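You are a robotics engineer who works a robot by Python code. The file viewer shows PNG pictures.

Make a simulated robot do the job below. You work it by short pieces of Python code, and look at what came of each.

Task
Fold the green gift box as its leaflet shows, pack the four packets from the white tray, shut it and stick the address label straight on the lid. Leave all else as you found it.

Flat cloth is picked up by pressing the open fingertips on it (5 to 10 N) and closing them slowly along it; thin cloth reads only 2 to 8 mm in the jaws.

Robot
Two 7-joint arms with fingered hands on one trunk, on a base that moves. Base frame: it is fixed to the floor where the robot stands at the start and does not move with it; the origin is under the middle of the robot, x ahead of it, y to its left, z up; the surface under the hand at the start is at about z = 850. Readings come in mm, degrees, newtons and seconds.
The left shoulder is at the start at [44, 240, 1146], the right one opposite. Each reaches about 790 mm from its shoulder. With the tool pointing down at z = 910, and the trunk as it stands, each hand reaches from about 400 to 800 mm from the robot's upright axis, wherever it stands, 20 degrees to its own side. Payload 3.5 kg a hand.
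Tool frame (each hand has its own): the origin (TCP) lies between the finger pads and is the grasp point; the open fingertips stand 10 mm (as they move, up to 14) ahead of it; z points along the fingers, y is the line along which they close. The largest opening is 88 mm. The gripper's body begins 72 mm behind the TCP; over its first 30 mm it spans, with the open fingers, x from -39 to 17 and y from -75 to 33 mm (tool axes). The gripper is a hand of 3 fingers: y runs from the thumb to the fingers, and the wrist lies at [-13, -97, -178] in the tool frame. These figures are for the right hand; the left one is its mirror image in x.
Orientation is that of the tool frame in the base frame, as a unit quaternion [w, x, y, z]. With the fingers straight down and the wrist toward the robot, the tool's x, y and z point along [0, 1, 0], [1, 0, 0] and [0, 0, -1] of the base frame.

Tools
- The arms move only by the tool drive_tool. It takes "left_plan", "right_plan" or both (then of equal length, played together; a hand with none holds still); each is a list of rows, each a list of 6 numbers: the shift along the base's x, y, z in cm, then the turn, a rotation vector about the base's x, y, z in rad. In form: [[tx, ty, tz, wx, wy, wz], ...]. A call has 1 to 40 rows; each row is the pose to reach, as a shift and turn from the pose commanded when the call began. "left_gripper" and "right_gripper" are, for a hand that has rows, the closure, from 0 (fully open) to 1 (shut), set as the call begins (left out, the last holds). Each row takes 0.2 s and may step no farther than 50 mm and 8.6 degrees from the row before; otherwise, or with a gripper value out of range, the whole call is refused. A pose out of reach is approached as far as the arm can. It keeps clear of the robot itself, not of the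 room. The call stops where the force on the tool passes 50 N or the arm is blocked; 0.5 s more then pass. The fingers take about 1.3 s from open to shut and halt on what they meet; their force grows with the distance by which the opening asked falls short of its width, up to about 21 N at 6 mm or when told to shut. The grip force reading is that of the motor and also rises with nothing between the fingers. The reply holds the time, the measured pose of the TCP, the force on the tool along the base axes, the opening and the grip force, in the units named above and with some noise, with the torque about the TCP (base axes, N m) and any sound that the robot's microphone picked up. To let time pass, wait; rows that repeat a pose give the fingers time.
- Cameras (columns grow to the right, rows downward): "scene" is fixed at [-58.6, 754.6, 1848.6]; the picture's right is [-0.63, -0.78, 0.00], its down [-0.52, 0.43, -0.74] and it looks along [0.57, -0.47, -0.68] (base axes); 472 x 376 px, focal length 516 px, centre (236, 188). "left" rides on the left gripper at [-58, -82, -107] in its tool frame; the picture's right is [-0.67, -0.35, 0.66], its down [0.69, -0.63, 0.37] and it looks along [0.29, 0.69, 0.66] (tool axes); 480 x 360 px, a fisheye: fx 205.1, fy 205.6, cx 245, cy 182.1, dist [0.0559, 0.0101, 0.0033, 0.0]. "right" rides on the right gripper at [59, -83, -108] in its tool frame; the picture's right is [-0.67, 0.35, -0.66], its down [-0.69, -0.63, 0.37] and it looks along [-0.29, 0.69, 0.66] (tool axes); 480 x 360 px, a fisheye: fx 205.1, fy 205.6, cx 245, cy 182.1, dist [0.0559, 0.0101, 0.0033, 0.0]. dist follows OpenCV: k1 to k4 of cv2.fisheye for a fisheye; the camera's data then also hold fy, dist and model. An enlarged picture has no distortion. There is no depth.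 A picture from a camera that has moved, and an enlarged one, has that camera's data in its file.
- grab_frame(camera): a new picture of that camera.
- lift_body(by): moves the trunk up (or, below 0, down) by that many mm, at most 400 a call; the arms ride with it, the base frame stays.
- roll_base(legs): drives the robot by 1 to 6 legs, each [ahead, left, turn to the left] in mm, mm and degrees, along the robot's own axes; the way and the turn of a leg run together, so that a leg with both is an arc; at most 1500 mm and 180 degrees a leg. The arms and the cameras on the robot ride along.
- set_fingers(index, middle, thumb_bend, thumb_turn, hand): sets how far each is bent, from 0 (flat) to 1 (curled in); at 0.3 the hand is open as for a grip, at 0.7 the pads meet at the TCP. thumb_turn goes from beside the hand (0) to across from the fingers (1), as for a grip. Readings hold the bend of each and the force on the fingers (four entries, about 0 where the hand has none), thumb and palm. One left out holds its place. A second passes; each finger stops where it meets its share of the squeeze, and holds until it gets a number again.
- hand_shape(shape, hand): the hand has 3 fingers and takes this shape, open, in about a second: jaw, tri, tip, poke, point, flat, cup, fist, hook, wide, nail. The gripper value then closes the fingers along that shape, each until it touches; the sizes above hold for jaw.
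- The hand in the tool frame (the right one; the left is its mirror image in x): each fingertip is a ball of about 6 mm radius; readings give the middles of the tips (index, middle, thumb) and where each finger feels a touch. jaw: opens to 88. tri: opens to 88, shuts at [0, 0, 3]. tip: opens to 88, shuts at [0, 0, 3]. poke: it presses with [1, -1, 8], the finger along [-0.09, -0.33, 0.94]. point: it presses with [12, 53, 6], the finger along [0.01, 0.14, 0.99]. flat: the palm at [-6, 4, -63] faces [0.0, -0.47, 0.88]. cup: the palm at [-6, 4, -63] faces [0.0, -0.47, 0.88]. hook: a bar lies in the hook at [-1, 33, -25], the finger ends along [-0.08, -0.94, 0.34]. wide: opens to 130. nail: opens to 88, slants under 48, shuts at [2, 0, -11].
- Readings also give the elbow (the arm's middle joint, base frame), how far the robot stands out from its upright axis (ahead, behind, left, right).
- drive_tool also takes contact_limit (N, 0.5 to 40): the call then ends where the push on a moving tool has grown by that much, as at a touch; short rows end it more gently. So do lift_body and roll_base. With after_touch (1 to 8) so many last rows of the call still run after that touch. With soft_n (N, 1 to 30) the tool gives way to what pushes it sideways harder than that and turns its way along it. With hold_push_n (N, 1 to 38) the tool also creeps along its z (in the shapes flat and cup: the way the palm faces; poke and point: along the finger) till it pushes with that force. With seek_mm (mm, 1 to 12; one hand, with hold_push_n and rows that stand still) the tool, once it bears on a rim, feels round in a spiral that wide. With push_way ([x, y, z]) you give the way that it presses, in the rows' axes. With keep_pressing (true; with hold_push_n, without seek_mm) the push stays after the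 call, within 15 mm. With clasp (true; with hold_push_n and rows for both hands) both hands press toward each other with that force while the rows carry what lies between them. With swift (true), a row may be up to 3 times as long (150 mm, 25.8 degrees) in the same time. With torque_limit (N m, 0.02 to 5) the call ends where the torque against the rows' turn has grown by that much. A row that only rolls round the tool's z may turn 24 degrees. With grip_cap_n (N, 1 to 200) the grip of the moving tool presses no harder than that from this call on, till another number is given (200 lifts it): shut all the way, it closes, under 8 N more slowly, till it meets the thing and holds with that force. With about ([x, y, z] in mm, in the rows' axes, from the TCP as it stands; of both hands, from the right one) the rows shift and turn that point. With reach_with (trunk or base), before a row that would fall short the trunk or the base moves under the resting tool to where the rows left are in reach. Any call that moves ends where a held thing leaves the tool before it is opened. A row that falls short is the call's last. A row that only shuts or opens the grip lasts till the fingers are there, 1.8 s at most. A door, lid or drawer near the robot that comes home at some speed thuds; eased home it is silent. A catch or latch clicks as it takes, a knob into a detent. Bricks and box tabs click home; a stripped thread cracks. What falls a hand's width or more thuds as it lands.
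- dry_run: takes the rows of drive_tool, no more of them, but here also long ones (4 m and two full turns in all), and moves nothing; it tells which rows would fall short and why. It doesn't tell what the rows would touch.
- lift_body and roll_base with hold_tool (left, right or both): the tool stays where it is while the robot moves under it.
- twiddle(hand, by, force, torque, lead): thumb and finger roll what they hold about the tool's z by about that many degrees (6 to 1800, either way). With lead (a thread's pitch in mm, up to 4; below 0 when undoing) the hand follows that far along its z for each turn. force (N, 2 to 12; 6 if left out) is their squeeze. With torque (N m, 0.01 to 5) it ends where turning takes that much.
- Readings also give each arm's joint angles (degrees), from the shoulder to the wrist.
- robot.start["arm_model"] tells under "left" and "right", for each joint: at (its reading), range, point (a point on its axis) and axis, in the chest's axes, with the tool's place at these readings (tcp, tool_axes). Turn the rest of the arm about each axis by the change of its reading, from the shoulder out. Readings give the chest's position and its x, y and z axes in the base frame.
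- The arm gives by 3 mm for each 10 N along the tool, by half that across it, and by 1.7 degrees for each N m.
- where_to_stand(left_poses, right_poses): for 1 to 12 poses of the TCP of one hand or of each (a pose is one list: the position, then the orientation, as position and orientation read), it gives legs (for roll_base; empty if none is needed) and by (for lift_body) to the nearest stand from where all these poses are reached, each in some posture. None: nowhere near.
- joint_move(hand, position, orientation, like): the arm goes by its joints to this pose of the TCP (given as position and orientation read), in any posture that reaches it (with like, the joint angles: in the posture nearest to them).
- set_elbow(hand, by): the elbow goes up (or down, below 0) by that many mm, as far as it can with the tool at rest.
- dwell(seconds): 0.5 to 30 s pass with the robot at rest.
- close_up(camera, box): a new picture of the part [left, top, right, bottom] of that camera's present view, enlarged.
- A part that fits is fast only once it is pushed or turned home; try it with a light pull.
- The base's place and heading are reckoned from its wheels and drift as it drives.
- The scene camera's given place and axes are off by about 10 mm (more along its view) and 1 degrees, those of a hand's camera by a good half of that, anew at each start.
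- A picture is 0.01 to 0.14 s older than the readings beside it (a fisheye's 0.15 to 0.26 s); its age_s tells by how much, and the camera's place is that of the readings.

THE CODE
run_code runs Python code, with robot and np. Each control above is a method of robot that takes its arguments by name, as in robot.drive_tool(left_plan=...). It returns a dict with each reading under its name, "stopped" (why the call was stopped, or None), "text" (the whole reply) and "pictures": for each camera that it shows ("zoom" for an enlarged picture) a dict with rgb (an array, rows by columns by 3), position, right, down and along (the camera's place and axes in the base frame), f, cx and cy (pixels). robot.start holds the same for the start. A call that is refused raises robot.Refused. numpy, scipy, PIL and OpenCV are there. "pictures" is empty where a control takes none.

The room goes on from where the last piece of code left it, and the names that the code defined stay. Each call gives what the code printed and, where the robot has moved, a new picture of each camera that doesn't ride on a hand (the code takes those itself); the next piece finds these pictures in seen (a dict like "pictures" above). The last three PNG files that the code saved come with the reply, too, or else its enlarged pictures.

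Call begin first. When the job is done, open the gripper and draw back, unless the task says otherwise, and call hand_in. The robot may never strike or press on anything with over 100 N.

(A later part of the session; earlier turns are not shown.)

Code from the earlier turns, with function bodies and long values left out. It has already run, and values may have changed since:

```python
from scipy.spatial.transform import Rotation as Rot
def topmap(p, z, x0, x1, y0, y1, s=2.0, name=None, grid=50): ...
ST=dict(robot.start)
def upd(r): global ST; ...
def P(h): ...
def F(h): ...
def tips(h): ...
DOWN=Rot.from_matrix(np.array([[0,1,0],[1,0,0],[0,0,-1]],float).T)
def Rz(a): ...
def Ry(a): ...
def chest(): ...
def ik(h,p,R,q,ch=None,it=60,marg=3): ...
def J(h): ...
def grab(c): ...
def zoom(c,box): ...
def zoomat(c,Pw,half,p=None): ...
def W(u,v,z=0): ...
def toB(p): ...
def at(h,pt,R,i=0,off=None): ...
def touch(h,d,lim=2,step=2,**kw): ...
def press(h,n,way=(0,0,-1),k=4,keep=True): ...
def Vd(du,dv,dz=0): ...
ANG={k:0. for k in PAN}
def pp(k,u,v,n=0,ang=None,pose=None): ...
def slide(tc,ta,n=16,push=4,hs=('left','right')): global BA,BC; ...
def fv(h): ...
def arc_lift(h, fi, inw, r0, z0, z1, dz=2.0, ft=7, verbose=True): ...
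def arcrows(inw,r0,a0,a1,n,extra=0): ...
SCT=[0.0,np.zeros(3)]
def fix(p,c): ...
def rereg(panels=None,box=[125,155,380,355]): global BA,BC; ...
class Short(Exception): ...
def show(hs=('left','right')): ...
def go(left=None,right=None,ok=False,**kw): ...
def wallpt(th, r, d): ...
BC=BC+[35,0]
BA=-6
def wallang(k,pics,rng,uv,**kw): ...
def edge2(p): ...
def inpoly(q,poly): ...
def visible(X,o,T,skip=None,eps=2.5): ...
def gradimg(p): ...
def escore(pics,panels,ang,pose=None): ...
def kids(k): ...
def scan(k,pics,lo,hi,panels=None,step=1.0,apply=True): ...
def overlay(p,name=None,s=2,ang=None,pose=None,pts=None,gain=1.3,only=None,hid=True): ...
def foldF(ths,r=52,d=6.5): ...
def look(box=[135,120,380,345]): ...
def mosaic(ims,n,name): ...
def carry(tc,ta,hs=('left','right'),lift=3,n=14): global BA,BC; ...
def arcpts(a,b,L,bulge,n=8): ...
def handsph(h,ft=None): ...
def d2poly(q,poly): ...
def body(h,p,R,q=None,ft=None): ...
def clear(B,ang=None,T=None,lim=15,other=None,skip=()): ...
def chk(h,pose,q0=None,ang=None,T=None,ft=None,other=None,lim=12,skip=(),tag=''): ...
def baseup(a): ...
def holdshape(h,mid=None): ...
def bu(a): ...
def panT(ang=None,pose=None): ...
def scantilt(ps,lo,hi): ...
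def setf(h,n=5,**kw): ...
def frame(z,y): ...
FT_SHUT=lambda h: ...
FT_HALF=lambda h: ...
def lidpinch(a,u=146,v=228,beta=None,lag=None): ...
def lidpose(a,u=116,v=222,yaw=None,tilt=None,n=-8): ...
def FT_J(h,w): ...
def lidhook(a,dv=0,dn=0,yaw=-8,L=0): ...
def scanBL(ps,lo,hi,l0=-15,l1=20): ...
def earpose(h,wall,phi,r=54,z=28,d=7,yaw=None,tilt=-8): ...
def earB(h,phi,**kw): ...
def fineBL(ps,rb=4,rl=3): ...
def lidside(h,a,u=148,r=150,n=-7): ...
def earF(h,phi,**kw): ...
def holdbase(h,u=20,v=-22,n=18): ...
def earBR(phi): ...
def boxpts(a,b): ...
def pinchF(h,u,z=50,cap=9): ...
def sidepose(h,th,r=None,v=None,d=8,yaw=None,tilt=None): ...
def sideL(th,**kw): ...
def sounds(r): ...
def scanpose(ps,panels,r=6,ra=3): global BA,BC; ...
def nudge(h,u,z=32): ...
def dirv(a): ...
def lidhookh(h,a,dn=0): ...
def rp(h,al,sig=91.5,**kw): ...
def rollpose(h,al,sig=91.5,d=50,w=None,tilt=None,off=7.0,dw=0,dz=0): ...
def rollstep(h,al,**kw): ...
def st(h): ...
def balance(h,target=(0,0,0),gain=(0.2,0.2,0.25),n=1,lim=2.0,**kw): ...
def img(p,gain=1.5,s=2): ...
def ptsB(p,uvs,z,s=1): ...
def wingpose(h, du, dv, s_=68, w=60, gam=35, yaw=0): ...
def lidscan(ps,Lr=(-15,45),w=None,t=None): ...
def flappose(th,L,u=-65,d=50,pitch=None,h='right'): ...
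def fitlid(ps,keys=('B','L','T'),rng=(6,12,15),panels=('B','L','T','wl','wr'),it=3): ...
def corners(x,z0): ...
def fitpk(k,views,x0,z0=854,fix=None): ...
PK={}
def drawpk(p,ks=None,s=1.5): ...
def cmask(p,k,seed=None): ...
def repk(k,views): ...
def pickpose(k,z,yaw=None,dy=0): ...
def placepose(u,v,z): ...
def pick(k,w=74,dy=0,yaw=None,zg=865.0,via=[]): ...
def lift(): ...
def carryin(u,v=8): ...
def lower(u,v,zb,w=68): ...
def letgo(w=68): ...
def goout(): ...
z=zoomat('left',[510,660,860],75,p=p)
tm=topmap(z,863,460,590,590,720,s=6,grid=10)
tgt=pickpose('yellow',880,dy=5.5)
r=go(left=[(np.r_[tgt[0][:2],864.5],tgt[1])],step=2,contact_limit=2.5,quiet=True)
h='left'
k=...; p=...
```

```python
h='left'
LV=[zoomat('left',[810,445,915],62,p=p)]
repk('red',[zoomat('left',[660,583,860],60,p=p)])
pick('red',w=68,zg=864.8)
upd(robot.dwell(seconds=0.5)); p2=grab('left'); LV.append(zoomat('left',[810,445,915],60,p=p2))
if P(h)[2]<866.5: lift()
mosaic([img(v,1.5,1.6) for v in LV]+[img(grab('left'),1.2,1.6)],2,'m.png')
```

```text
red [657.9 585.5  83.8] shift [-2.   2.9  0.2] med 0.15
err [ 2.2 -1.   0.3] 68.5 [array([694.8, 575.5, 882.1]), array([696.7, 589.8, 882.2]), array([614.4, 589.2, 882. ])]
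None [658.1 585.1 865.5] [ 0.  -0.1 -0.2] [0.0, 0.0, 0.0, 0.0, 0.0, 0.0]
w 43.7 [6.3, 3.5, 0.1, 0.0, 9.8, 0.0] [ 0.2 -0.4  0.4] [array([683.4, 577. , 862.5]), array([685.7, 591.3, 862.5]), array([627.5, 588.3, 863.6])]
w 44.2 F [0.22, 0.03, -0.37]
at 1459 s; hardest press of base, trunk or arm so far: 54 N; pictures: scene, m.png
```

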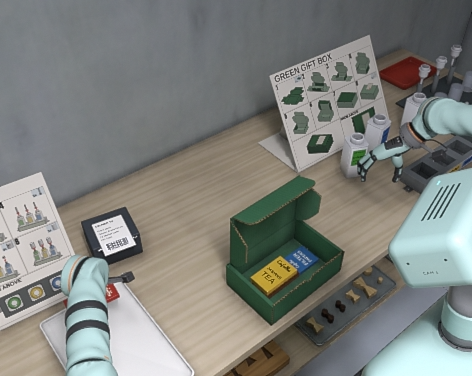

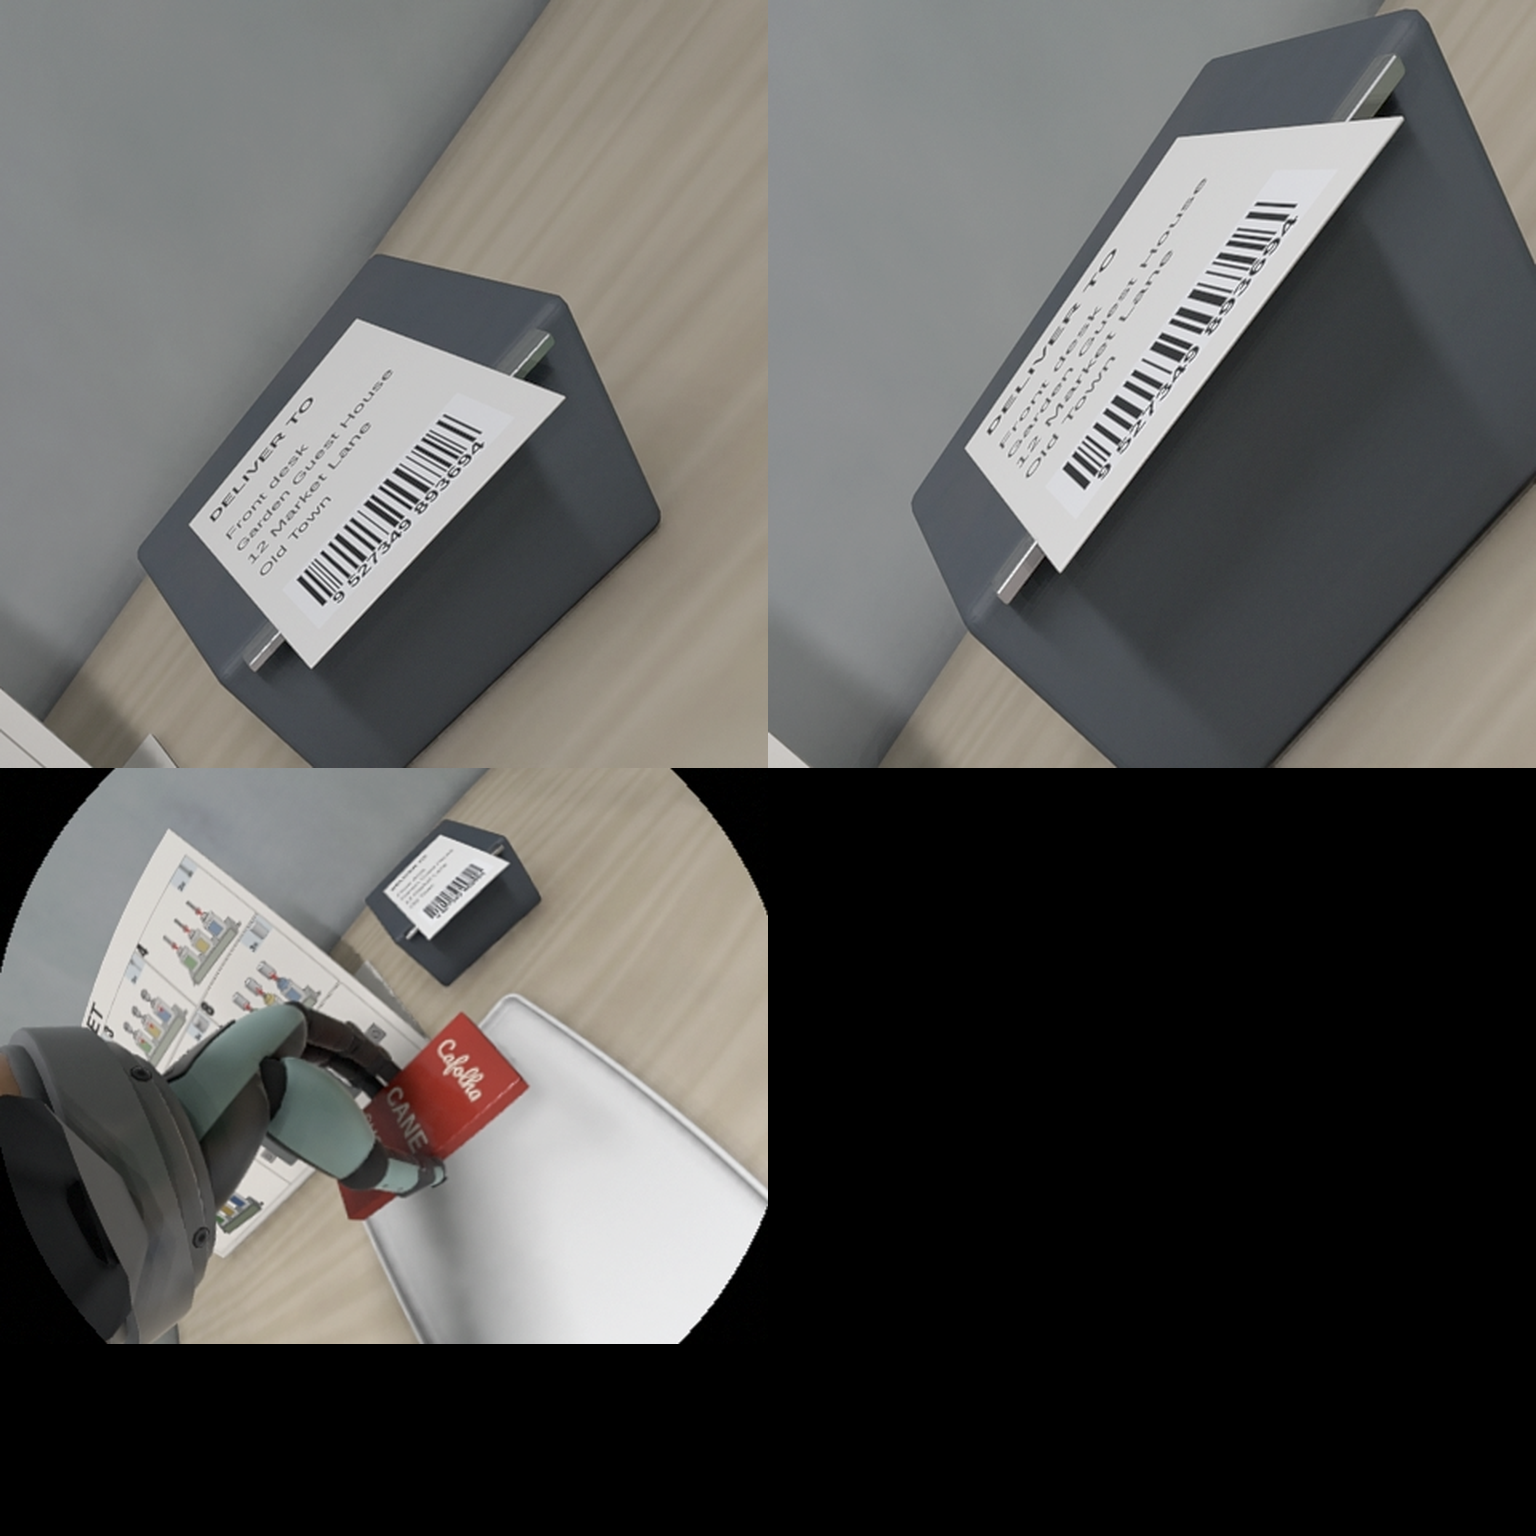

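```python
h='left'
go(left=[(np.array([600,550,970.]),Rz(-20)*DOWN)],quiet=True)
carryin(33)
lower(33,8.5,27)
if toB(P(h))[2]<44:
    letgo(60)
    go(left=[placepose(10,-30,125)],step=20,quiet=True); upd(robot.dwell(seconds=0.5))
    zl=grab('left'); zr=zoomat('right',W(20,8,20),45)
    goout(); ps=look([210,170,360,330])
    mosaic([img(zl,1.5,2),img(zr,1.5,1.5),img(ps[0],1.4)],2,'m.png')
```

```text
left [68, 84, -57, 127, 97, -59, 35] e0 elb [217, 752, 1167] 
 left [80, 66, -66, 138, 81, -91, 101] e0 elb [297, 692, 1151] 
 left [93, 43, -75, 129, 91, -114, 138] e0 elb [366, 576, 1163] 
 left [100, 29, -78, 115, 96, -118, 148] e0 elb [380, 495, 1173] 
 left [94, 29, -74, 104, 89, -113, 134] e0 elb [380, 503, 1146] 
left p [482.6 208.  958.6] tip [ 28.6  34.3 102.6] F [-0.1 -0.1 -0.5] w 44.1 ff [6.4, 3.5, 0.1, 0.0, 10.0, 0.0] j [97, 29, -77, 105, 90, -111, 134] elb [381, 504, 1161]
stopped in row 8 (left hand): the force on the tool changed by as much as was asked; the commanded pose now lies on the row's line, as far along as the tool got [31.2  9.4 40.2] [-0.1  0.1  1.1]
59.3 [41.5 45.1 36.7] [ 32.6 -28.5  38.3] [ 0.4 -0.3 -0.9] [0.0, 0.0, 0.0, 0.1, 0.0, 0.0] 0.0
at 1477 s; hardest press of base, trunk or arm so far: 54 N; pictures: scene, m.png
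```

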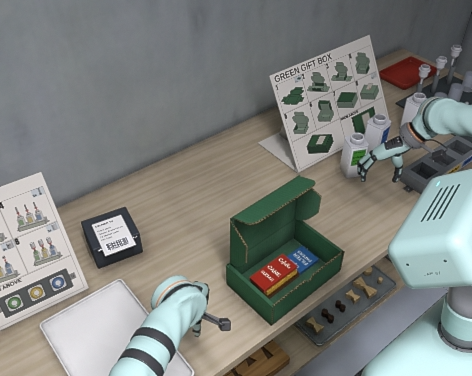

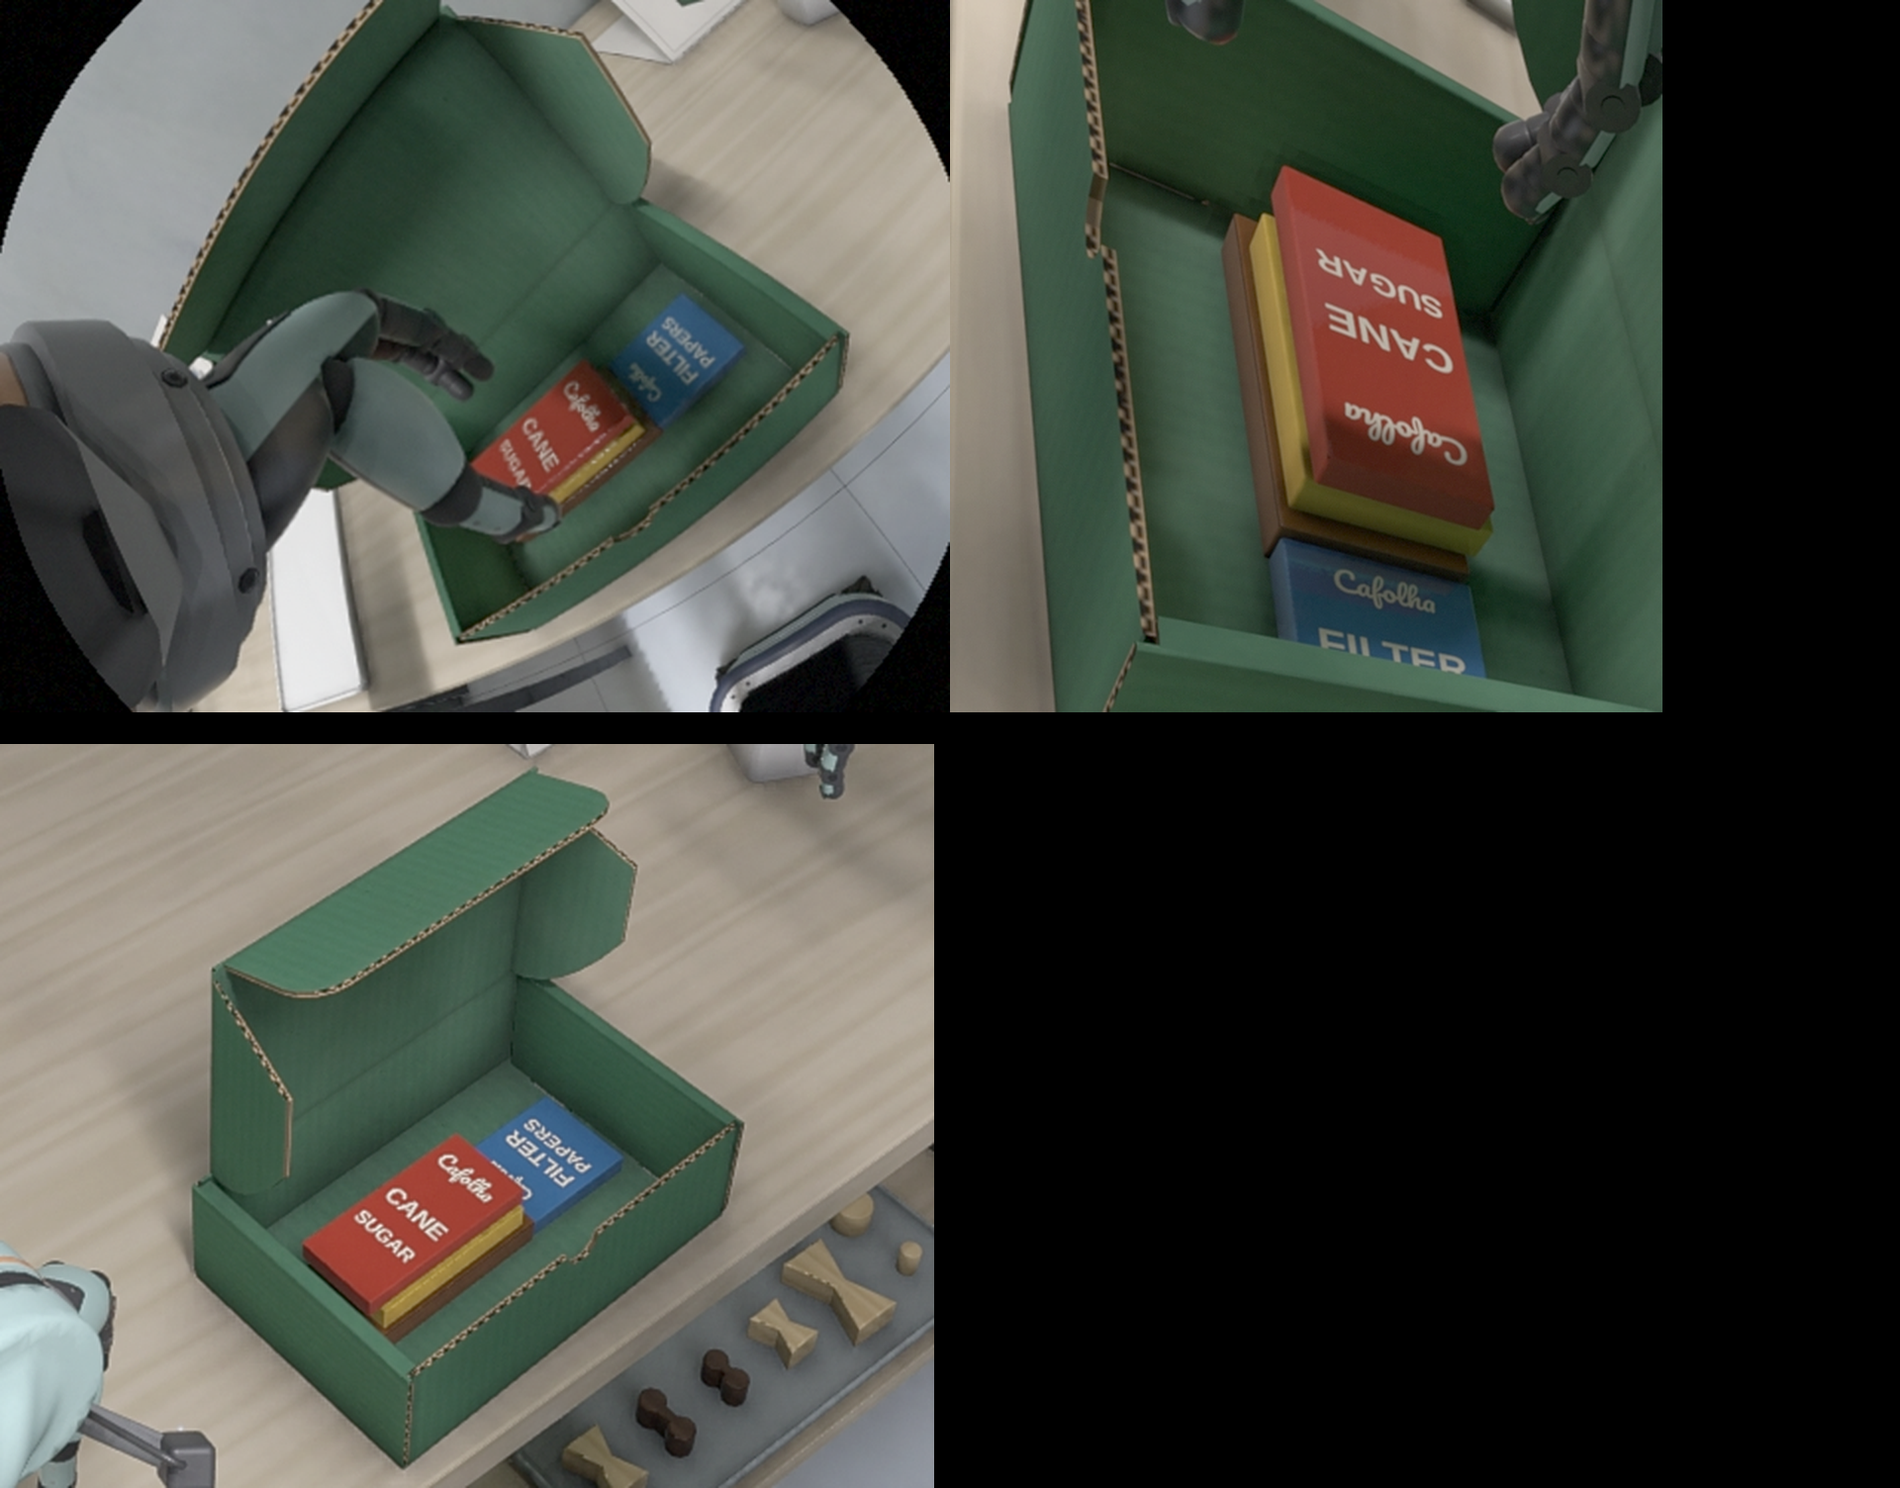

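```python
ps=look([190,150,370,335])
scanpose(ps[1:],['F','base','Sr','Sl','Ir','Il'],r=2,ra=1)
# re-register scene camera to the hand cameras on the box
x_h=np.r_[BC,BA]; scanpose(ps[:1],['F','base','Sr','Sl','Ir','Il','B'],r=6,ra=2); x_s=np.r_[BC,BA]; BC=x_h[:2].copy(); BA=float(x_h[2])
da=x_h[2]-x_s[2]; Rm=Rz(da).as_matrix(); t=np.r_[x_h[:2],0]-Rm@np.r_[x_s[:2],0]; SCT[0]+=da; SCT[1]=Rm@SCT[1]+t
ps=look([190,150,370,335]); fitlid(ps,rng=(3,5,6))
scan('wl',ps,70,95); scan('wr',ps,70,95)
def apose(phi,pitch,w=86,u=10,s_=125,dn=0,h='left',B=None):
    s=1 if h=='left' else -1; B=ANG['B'] if B is None else B
    an=dict(ANG,B=B,L=phi+90-B); R=Rz(BA)*Ry(-pitch)*DOWN
    return at(h,pp('L',u,148.2+s_,-7+dn,an),R,off=[2*s,w/2+6,3]),an
Rh=Rz(BA+8)*Ry(7)*DOWN
ph=at('right',W(-62,-37,6),Rh,off=[-2,48,3])
qr,Br=chk('right',at('right',W(-62,-37,110),Rh,off=[-2,48,3]),ft=FT_J('right',84))
qr,Br=chk('right',ph,qr,ft=FT_J('right',84))
h='left'; q=J(h)
pa=(W(200,-20,270),Rz(-20)*DOWN); pb=(apose(0,0,dn=-8)[0][0]+[0,0,80],Rz(BA)*DOWN)
for po in (pa,pb): q,B=chk(h,po,q,ft=FT_J(h,86),other=Br)
for phi,pi_ in [(0,0),(10,0),(20,2),(30,5),(40,8),(50,11),(60,14)]:
    po,an=apose(phi,pi_); q,B=chk(h,po,q,ang=an,ft=FT_J(h,86),other=Br,tag=str(phi),lim=20)
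    print('     right:',clear(Br,an,lim=20,skip=('base','table','F')))
```

```text
pose [476.25 175.25   1.48]
pose [474.   176.38   1.98]
{'B': np.float64(89.9), 'L': np.float64(0.3), 'T': np.float64(68.9)} 1359
wl = 84.0 score 274.0 median 250.0
wr = 79.0 score 198.0 median 162.0
 right [88, 70, -71, 140, 93, -96, 112] e0 elb [286, -202, 1185] 
 right [72, 64, -78, 137, 70, -92, 113] e0 elb [290, -199, 1110] indextip/base:0 middletip/base:0 indextip/table:2 middletip/table:2 palm/F:6 middle/base:9 index/base:10 index/table:11 middle/table:11
 left [102, 73, -61, 124, 112, -94, 87] e0 elb [279, 689, 1248] 
 left [120, 31, -76, 85, 111, -107, 117] e0 elb [354, 473, 1284] 
0 left [114, 30, -80, 93, 102, -102, 123] e0 elb [368, 478, 1247] index/L:0 indextip/L:0 middletip/L:0 index/T:0 middle/L:4 middle/T:6 thumb/T:11 indextip/T:19 middletip/T:19
     right: 
10 left [115, 30, -81, 98, 103, -103, 128] e0 elb [365, 479, 1255] indextip/L:0 middletip/L:0 index/L:2 index/T:4 middle/L:5 middle/T:9 thumb/T:11 indextip/T:19 middletip/T:19
     right: 
20 left [117, 30, -83, 103, 103, -104, 134] e0 elb [363, 477, 1262] indextip/L:0 middletip/L:0 index/L:3 middle/L:7 index/T:7 thumb/T:10 middle/T:13 indextip/T:19 middletip/T:19
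     right: 
30 left [118, 30, -85, 109, 101, -106, 142] e0 elb [361, 471, 1267] indextip/L:0 middletip/L:0 index/L:5 middle/L:8 thumb/T:8 index/T:9 thumbtip/T:13 middle/T:15 indextip/T:19
     right: 
40 left [119, 28, -88, 114, 99, -107, 150] e0 elb [359, 461, 1270] cam/other wrist:-2 indextip/L:0 middletip/L:0 index/L:6 thumbtip/T:7 middle/L:9 thumb/T:9 index/T:12 middle/T:16
     right: flange/T:5
50 left [121, 25, -91, 117, 97, -109, 159] e0 elb [357, 445, 1271] cam/other wrist:-18 indextip/L:0 middletip/L:0 index/L:7 thumbtip/T:8 middle/L:9 index/T:14 thumb/T:16 middle/T:18
     right: flange/T:-7 palm/T:13
60 left [122, 21, -95, 120, 95, -112, 167] e0 elb [355, 426, 1268] cam/other wrist:-23 indextip/L:0 middletip/L:0 index/L:8 middle/L:10 index/T:16 thumbtip/T:16 indextip/T:19 middle/T:19
     right: palm/T:-13 thumb/T:-2 flange/T:8
at 1478 s; hardest press of base, trunk or arm so far: 54 N; pictures: scene, 1371_zoom.png, 1375_zoom.png
```

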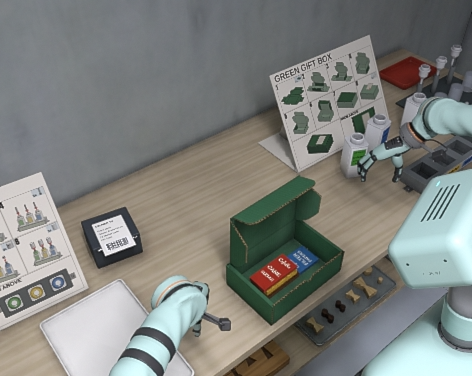

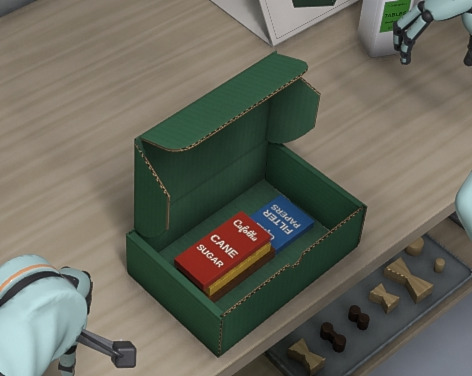

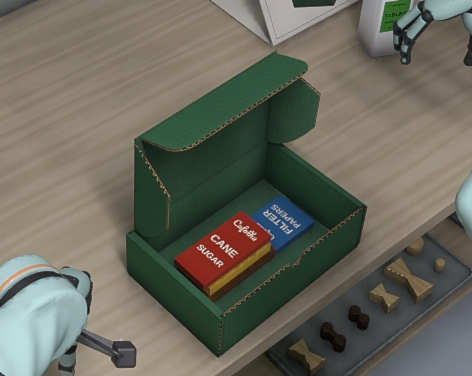

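```python
go(left=[(np.array([520,470,1030.]),Rz(-55)*DOWN)],left_gripper=0.02,quiet=True)
r=upd(robot.roll_base(legs=[[-55,-75,0]])); sounds(r)
print(ST['robot x, y, heading']); show(['left','right'])
go(right=[(W(-220,-40,170),Rz(BA+55)*DOWN)],right_gripper=0.04)
def rereg2(box=[190,150,370,335],pan=['F','base','Sr','Sl','Ir','Il'],r=5):
    global BC,BA
    ps=look(box)
    scanpose(ps[1:],pan,r=r,ra=2)
    x_h=np.r_[BC,BA]; scanpose(ps[:1],pan,r=6,ra=2); x_s=np.r_[BC,BA]; BC=x_h[:2].copy(); BA=float(x_h[2])
    da=x_h[2]-x_s[2]; Rm=Rz(da).as_matrix(); t=np.r_[x_h[:2],0]-Rm@np.r_[x_s[:2],0]; SCT[0]+=da; SCT[1]=Rm@SCT[1]+t
    return look(box)
ps=rereg2(pan=['F','base','Sr','Sl','Ir','Il','B','L'])
fitlid(ps,rng=(3,5,6)); scan('wl',ps,70,95); scan('wr',ps,70,95); scan('F',ps,86,96,step=0.5)
mosaic([overlay(ps[0]),overlay(ps[1]),overlay(ps[2])],2,'m.png')
```

```text
[-61.6, 175.0, -0.2]
left p [ 464.5  394.  1029.4] tip [179.2  14.1 171.4] F [-0.2 -0.1 -0.7] w 85.9 ff [0.1, 0.0, 0.1, 0.0, 0.0, 0.1] j [76, 79, -54, 104, 124, -70, 7] elb [191, 658, 1172]
right p [ 387.5 -166.7 1050.4] tip [-310.4  -74.2  193.8] F [-0.9 -0.5  0.1] w 62.1 ff [0.0, 0.0, 0.0, 0.1, 0.0, 0.0] j [79, 108, -66, 115, 138, -60, -8] elb [57, -349, 1239]
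right p [ 441.1  -45.7 1022.1] tip [-180.2  -19.4  165.9] F [ 0.3 -0.8 -0.2] w 80.6 ff [0.0, 0.0, 0.0, 0.0, 0.1, 0.1] j [83, 84, -65, 110, 125, -63, 3] elb [175, -317, 1198]
pose [474.38 174.94   1.86]
pose [476.25 175.31   1.48]
{'B': np.float64(90.1), 'L': np.float64(0.3), 'T': np.float64(67.6)} 1490
wl = 85.0 score 273.0 median 237.0
wr = 79.0 score 227.0 median 186.0
F = 90.0 score 624.0 median 546.0
at 1484 s; hardest press of base, trunk or arm so far: 54 N; pictures: scene, m.png
```

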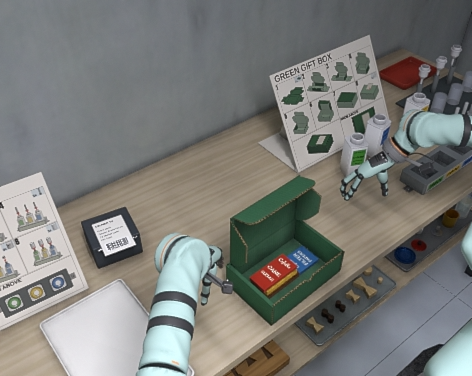

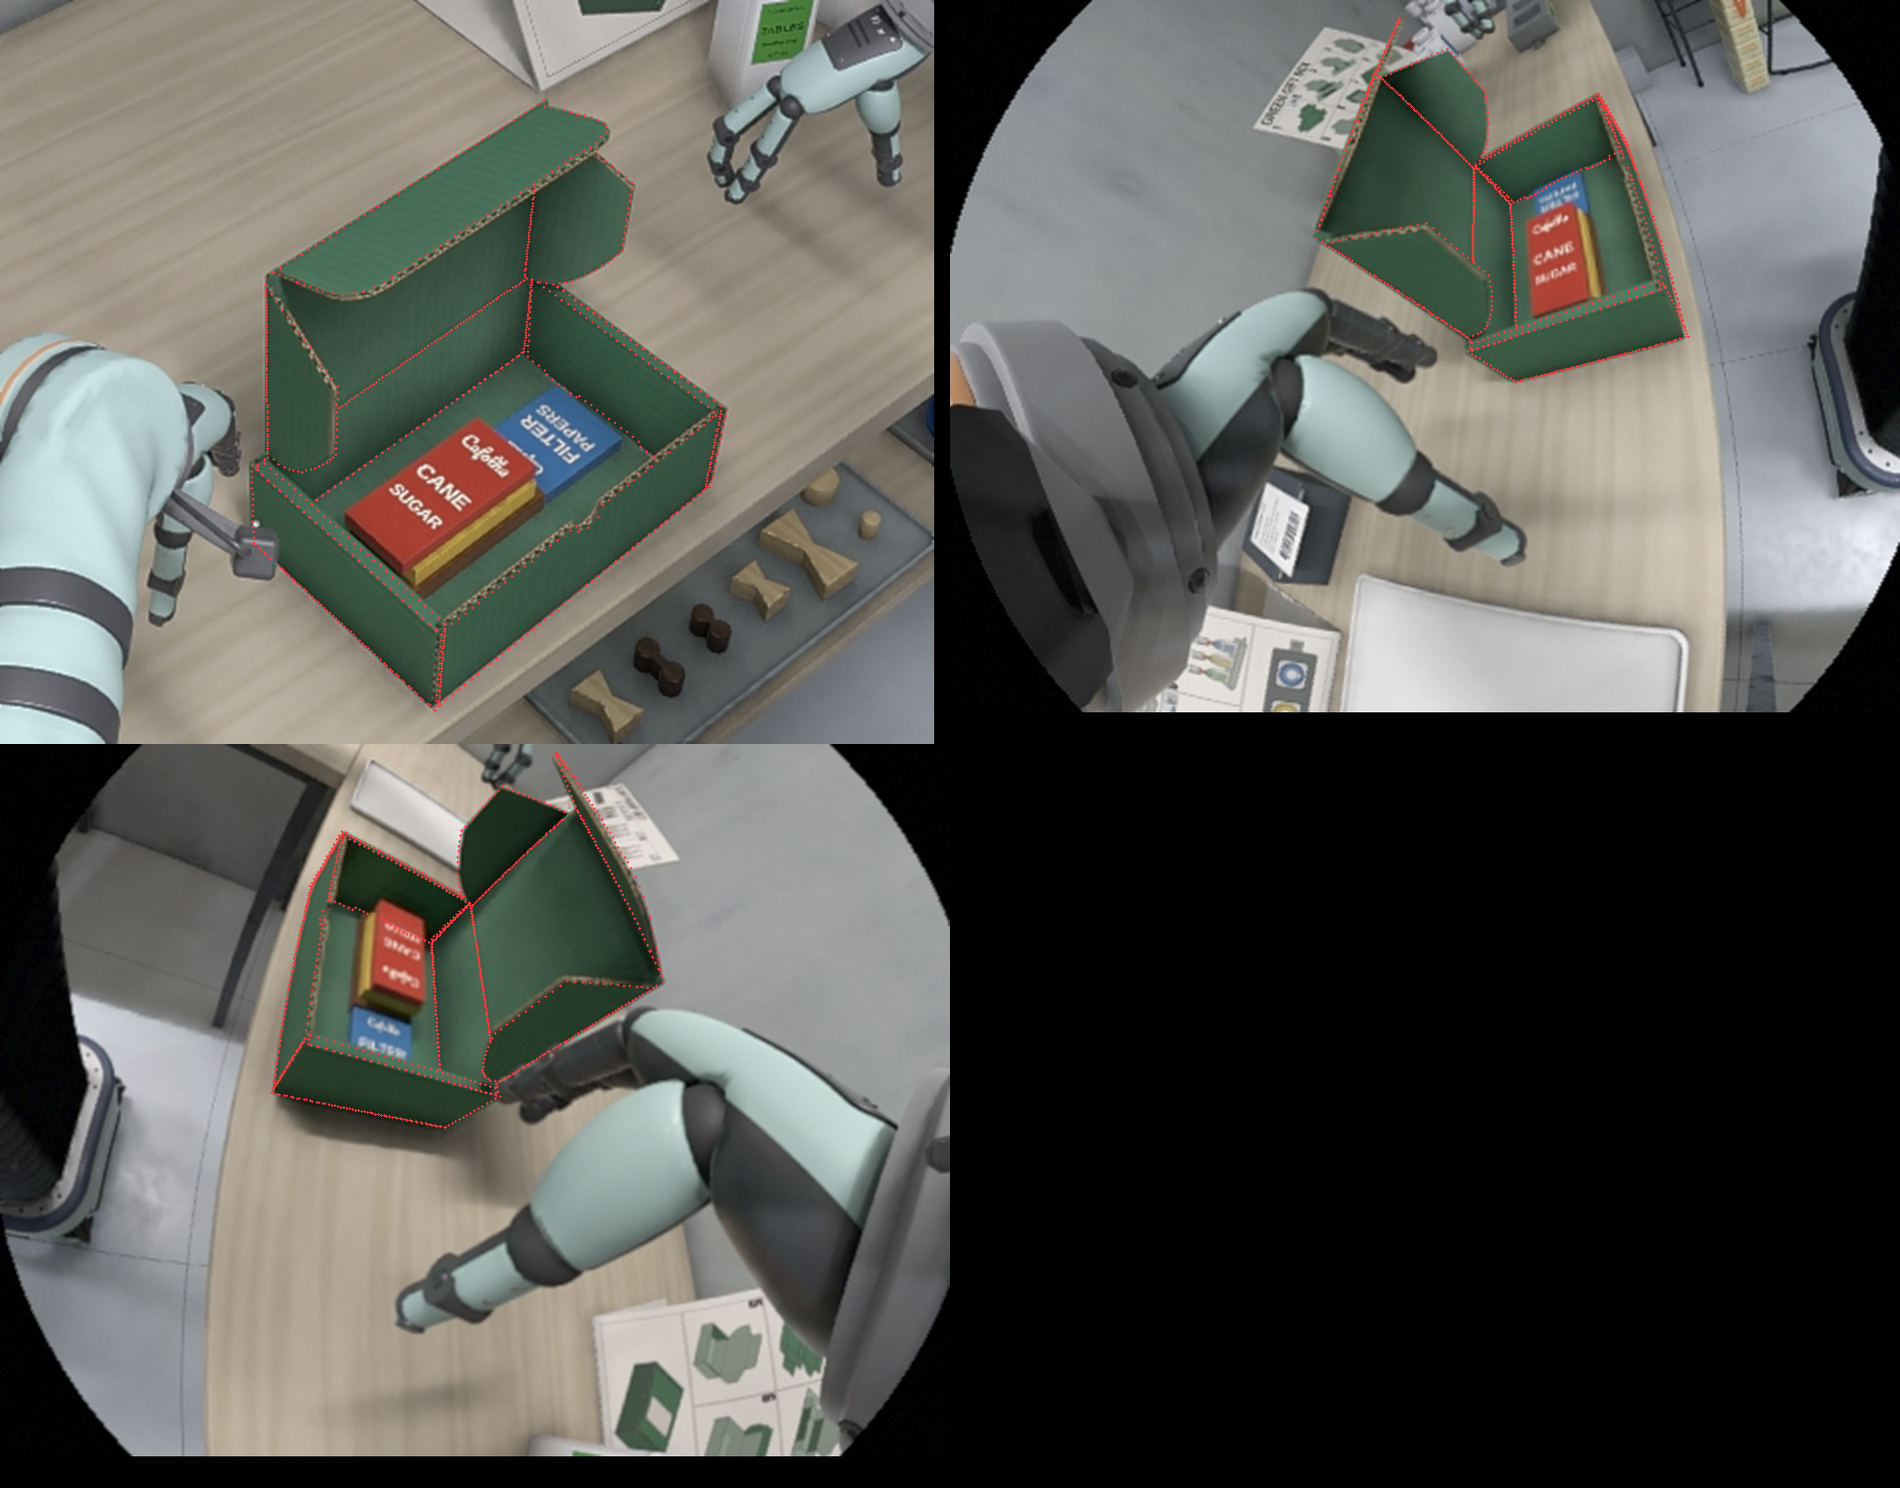

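```python
ANG.update(wl=82,wr=82,B=89.5,L=0.8,F=90.5)
def tuckpose(phi,T,u=35,s_=125,d=42,B=None,h='left'):
    B=ANG['B'] if B is None else B; s=1 if h=='left' else -1
    an=dict(ANG,B=B,L=phi+90-B,T=T,wl=88,wr=88)
    f=pp('L',u,148.2+s_,-7,an); t=pp('T',u,297.7+d,-7,an); y=f-t; w=np.linalg.norm(y)-12
    yb=toB(f)-toB(t); pitch=np.degrees(np.arctan2(yb[2],yb[1]))
    R=Rz(BA)*Ry(-pitch)*DOWN
    return at(h,f,R,off=[2*s,w/2+6,3]),an,w,pitch
h='left'; q=np.array([60,50,-35,105,110,-105,60.])
pa=(W(200,-10,290),Rz(-25)*DOWN); pb=(apose(0,0,dn=-10,u=35)[0][0]+[0,0,80],Rz(BA)*DOWN)
ph=at('right',W(-62,-37,6),Rh,off=[-2,48,3])
qr,Br=chk('right',at('right',W(-62,-37,110),Rh,off=[-2,48,3]),ft=FT_J('right',84))
qr,Br=chk('right',ph,qr,ft=FT_J('right',84))
for po in (pa,pb): q,B=chk(h,po,q,ft=FT_J(h,86),other=Br)
for phi,pi_ in [(0,0),(20,2),(35,5)]:
    po,an=apose(phi,pi_,u=35); q,B=chk(h,po,q,ang=an,ft=FT_J(h,86),other=Br,tag=str(phi),lim=8)
Rb=Rot.from_rotvec(Vd(-1,0,0)*np.radians(-12))*Rz(BA+90)*DOWN; print(Rb.apply([0,0,1]))
pbk=at('right',W(55,77.5+7,48),Rb,off=[5,49,2])
an=apose(60,14)[1]
qr,Bk=chk('right',pbk,np.array([55,35,-20,70,115,-115,-15.]),ang=an,ft=FT_J('right',86),lim=20)
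print([toB(pbk[0]+Rb.apply(t)).round(1) for t in FT_J('right',86)])
for phi,T in [(58,69),(60,85),(61,105),(67,104),(72,102)]:
    po,an,w,pi_=tuckpose(phi,T); print('w',round(w,1),'pitch',round(pi_,1),'tip',toB(pp('T',0,364.3,0,an)).round(1),'thumb',toB(pp('T',0,297.7+42,-7,an)).round(1))
    q,B=chk(h,po,q,ang=an,ft=FT_J(h,w),other=Bk,tag=str(phi),lim=8)
print('wall',toB(pp('F',50,-149,0.9)).round(1))
```

```text
right [102, 55, -84, 123, 92, -88, 112] e0 elb [285, -198, 1216] 
 right [89, 49, -90, 120, 73, -84, 115] e0 elb [296, -191, 1145] indextip/base:0 middletip/base:0 indextip/table:2 middletip/table:2 palm/F:6 middle/base:9 index/base:10 index/table:11 middle/table:11
 left [77, 65, -27, 108, 117, -113, 67] e0 elb [241, 620, 1157] 
 left [101, 38, -54, 87, 103, -121, 108] e0 elb [317, 466, 1206] 
0 left [92, 38, -57, 96, 94, -116, 111] e0 elb [318, 481, 1158] index/L:0 indextip/L:0 middletip/L:0 index/T:0 middle/L:4 middle/T:6
20 left [92, 41, -60, 108, 96, -120, 123] e0 elb [315, 495, 1163] indextip/L:0 middletip/L:0 index/L:3 middle/L:7 index/T:7
35 left [92, 42, -63, 117, 95, -123, 132] e0 elb [313, 501, 1161] indextip/L:0 middletip/L:0 index/L:5 thumb/T:8
[-0.21 -0.01 -0.98]
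 right [83, 4, 1, 25, 86, -112, -31] e22 elb [310, 1, 1079] indextip/B:1 index/B:2 index/L:4 thumbtip/B:6 thumb/B:7 thumb/L:8 middletip/B:14 middle/B:16 indextip/L:18
[array([55. , 84.3, 47. ]), array([55. , 98. , 44.1]), array([-43. ,  89.4,  47. ])]
w 51.5 pitch 11.5 tip [  -0.  -103.   110.2] thumb [ -0.  -87.6 130.6]
58 left [89, 41, -69, 124, 85, -126, 142] e0 elb [313, 501, 1140] indextip/L:0 middletip/L:0 thumbtip/T:1
w 47.7 pitch 23.9 tip [ -0.  -90.7  91.3] thumb [ -0.  -82.3 115.5]
60 left [87, 39, -77, 129, 73, -133, 151] e0 elb [314, 495, 1124] indextip/L:0 middletip/L:0 thumbtip/T:1
w 41.4 pitch 38.6 tip [ -0.  -69.9  79. ] thumb [ -0.  -70.7 104.5]
61 left [84, 37, -85, 130, 58, -143, 160] e0 elb [313, 486, 1101] indextip/L:0 middletip/L:0 thumbtip/T:1
w 41.8 pitch 43.9 tip [  0.  -71.1  63.7] thumb [ -0.  -74.1  89.1]
67 left [81, 34, -89, 129, 52, -149, 164] e0 elb [310, 481, 1079] indextip/L:0 middletip/L:0 thumbtip/T:1
w 42.5 pitch 47.5 tip [ -0.  -72.2  51.1] thumb [ -0.  -76.6  76.3]
72 left [79, 33, -92, 127, 48, -152, 167] e0 elb [306, 478, 1063] thumbtip/F:-2 indextip/L:0 middletip/L:0 thumbtip/T:1 thumb/F:7
wall [ 50.  -74.7  71.8]
at 1484 s; hardest press of base, trunk or arm so far: 54 N; pictures: none, as the robot has not moved
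```

```python
def tuckpose(phi,T,u=20,du=20,s_=125,d=42,B=None,h='left'):
    B=ANG['B'] if B is None else B; s=1 if h=='left' else -1
    an=dict(ANG,B=B,L=phi+90-B,T=T,wl=88,wr=88)
    f=pp('L',u,148.2+s_,-7,an); t=pp('T',u+s*du,297.7+d,-7,an); y=f-t; w=np.linalg.norm(y)-12
    R=frame([0,0,-1],y); pitch=np.degrees(np.arcsin(y[2]/np.linalg.norm(y)))
    return at(h,f,R,off=[2*s,w/2+6,3]),an,w,pitch
c0,Rc0=chest()
for dx,dy in [(0,0),(30,0),(30,-30),(45,-40),(20,-60)]:
    ch=(c0+[dx,dy,0],Rc0); out=[]
    for u,du in [(10,20),(25,25)]:
        q=np.array([70,55,-50,120,80,-110,100.])
        for phi,T in [(58,69),(61,105),(69,103)]:
            po,an,w,pi_=tuckpose(phi,T,u=u,du=du); q,e=ik('left',*po,q,ch)
        out.append((q.round().astype(int).tolist(),round(e)))
    Rb=Rot.from_rotvec(Vd(-1,0,0)*np.radians(-2))*Rz(BA+90)*DOWN
    pbk=at('right',W(45,77.5+7,55),Rb,off=[5,49,2]); qr,e=ik('right',*pbk,np.array([55,35,-20,70,115,-115,-15.]),ch)
    print(dx,dy,out,qr.round().astype(int).tolist(),round(e))
```

```text
0 0 [([73, 40, -50, 119, 84, -109, 93], 0), ([70, 44, -48, 121, 85, -104, 83], 0)] [83, 9, -21, 28, 102, -102, -38] 0
30 0 [([73, 40, -51, 126, 86, -114, 100], 0), ([70, 44, -48, 127, 87, -108, 89], 0)] [74, 13, -24, 51, 104, -106, -24] 0
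30 -30 [([70, 46, -49, 129, 87, -111, 97], 0), ([67, 50, -46, 130, 87, -105, 85], 0)] [77, 9, -24, 46, 101, -103, -25] 0
45 -40 [([69, 48, -48, 133, 88, -112, 99], 0), ([65, 52, -45, 134, 88, -105, 87], 0)] [74, 10, -26, 52, 101, -103, -21] 0
20 -60 [([67, 51, -46, 129, 87, -106, 90], 0), ([64, 55, -43, 130, 88, -100, 79], 0)] [84, 4, -23, 30, 98, -97, -33] 0
at 1484 s; hardest press of base, trunk or arm so far: 54 N; pictures: none, as the robot has not moved
```

```python
go(left=[(P('left')+[-15,25,0],None)],right=[(P('right')+[-20,-20,0],None)],quiet=True)
r=upd(robot.roll_base(legs=[[25,0,0]])); sounds(r); print(ST['robot x, y, heading'])
ps=rereg2(pan=['F','base','Sr','Sl','Ir','Il','B','L'],r=4)
def apose(phi,pitch,w=86,u=15,s_=125,dn=0,h='left',B=None,yaw=8):
    s=1 if h=='left' else -1; B=ANG['B'] if B is None else B
    an=dict(ANG,B=B,L=phi+90-B); R=Rz(BA-s*yaw)*Ry(-pitch)*DOWN
    return at(h,pp('L',u,148.2+s_,-7+dn,an),R,off=[2*s,w/2+6,3]),an
h='left'
pa=(W(200,-10,290),Rz(-25)*DOWN); p0=apose(0,3,dn=-12,u=30)[0]; pb=(p0[0]+[0,0,80],p0[1])
Rh=Rz(BA+12)*Ry(7)*DOWN
ph1=at('right',W(-66,-38,110),Rh,off=[-2,48,3]); ph=at('right',W(-66,-38,6),Rh,off=[-2,48,3])
qr,Br=chk('right',ph1,ft=FT_J('right',84)); qr,Br=chk('right',ph,qr,ft=FT_J('right',84))
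q=J(h)
for po in (pa,pb,p0): q,B=chk(h,po,q,ft=FT_J(h,86),other=Br)
for phi,pi_ in [(20,3),(35,5)]:
    po,an=apose(phi,pi_,u=30); q,B=chk(h,po,q,ang=an,ft=FT_J(h,86),other=Br,tag=str(phi),lim=12)
```

```text
[-28.2, 177.1, -0.3]
pose [476.12 174.44   1.86]
pose [474.62 174.81   1.86]
 right [100, 58, -82, 129, 92, -89, 110] e0 elb [301, -215, 1209] 
 right [86, 52, -88, 126, 72, -85, 113] e0 elb [311, -208, 1136] indextip/base:0 middletip/base:0 indextip/table:2 middletip/table:2 palm/F:6 middle/base:9 index/base:10 index/table:11 middle/table:11
 left [98, 82, -59, 114, 118, -86, 59] e0 elb [211, 647, 1242] 
 left [112, 49, -73, 97, 103, -97, 99] e0 elb [316, 501, 1262] 
 left [104, 48, -76, 103, 92, -92, 103] e0 elb [326, 507, 1222] thumb/T:0 index/L:10 index/T:10 indextip/L:12
20 left [106, 50, -78, 115, 93, -96, 115] e0 elb [319, 517, 1234] indextip/L:-1 middletip/L:1 index/L:2 index/T:5 middle/L:7 thumb/T:10
35 left [106, 51, -80, 123, 90, -99, 124] e0 elb [319, 518, 1235] indextip/L:-1 middletip/L:1 index/L:5 thumb/T:7 thumbtip/T:8 middle/L:9 index/T:10
at 1487 s; hardest press of base, trunk or arm so far: 54 N; pictures: scene, 1394_zoom.png, 1398_zoom.png
```

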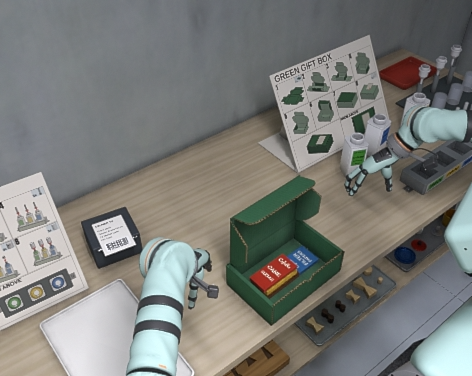

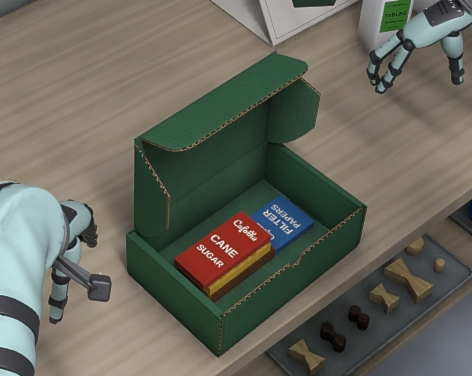

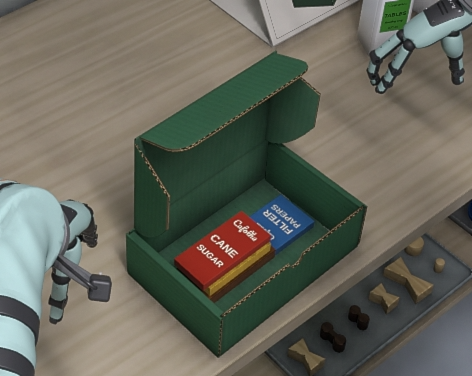

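```python
go(right=[(W(-170,-70,135),Rz(BA+30)*DOWN),ph1],right_gripper=0.04,quiet=True)
go(right=[at('right',W(-66,-38,20),Rh,off=[-2,48,3])],step=12,quiet=True); st('right')
touch('right',(0,0,-20),2,quiet=True); st('right')
if toB(tips('right')[1])[2]<9: press('right',15,k=6)
h='left'
p0=apose(0,3,dn=-6,u=30,w=88)[0]; pb=(p0[0]+[0,0,80],p0[1])
go(left=[(P(h)+[0,0,60],None),pa,pb],left_gripper=0,quiet=True)
r=go(left=[p0],step=8,contact_limit=3); st(h)
ps=look([170,110,370,335])
mosaic([overlay(ps[0]),overlay(ps[1]),overlay(ps[2])],2,'m.png')
```

```text
80.6 [-72.7 -37.9  20.2] [ -83.6 -132.2   33.6] [0.1 0.7 0.4] [0.0, 0.0, 0.0, 0.0, 0.0, 0.0] 0.1
81.7 [-76.1 -37.8   6. ] [ -85.3 -132.    19.8] [-0.7 -0.6  3.8] [0.0, 3.3, 0.0, 0.0, 0.0, 0.0] 0.1
right p [394.8  98.  866.2] tip [-59.4 -38.1   4.8] F [-2.8 -2.3 17.1] w 79.7 ff [0.0, 17.1, 0.1, 0.0, 0.1, 0.0] j [83, 52, -85, 127, 70, -88, 113] elb [305, -210, 1125]
left p [ 515.   211.5 1053.1] tip [ 23.7  89.9 200.4] F [1.2 0.4 2.3] w 83.8 ff [3.2, 0.0, 0.0, 0.1, 4.0, 0.1] j [105, 48, -76, 104, 92, -92, 105] elb [324, 512, 1226]
STOPPED: stopped in row 11 (left hand): the force on the tool changed by as muc
83.8 [ 37.5  91.4 197.8] [ 43.  -11.5 195.7] [1.2 0.4 2.3] [3.2, 0.0, 0.0, 0.1, 4.0, 0.1] 0.1
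at 1504 s; hardest press of base, trunk or arm so far: 54 N; pictures: scene, m.png
```

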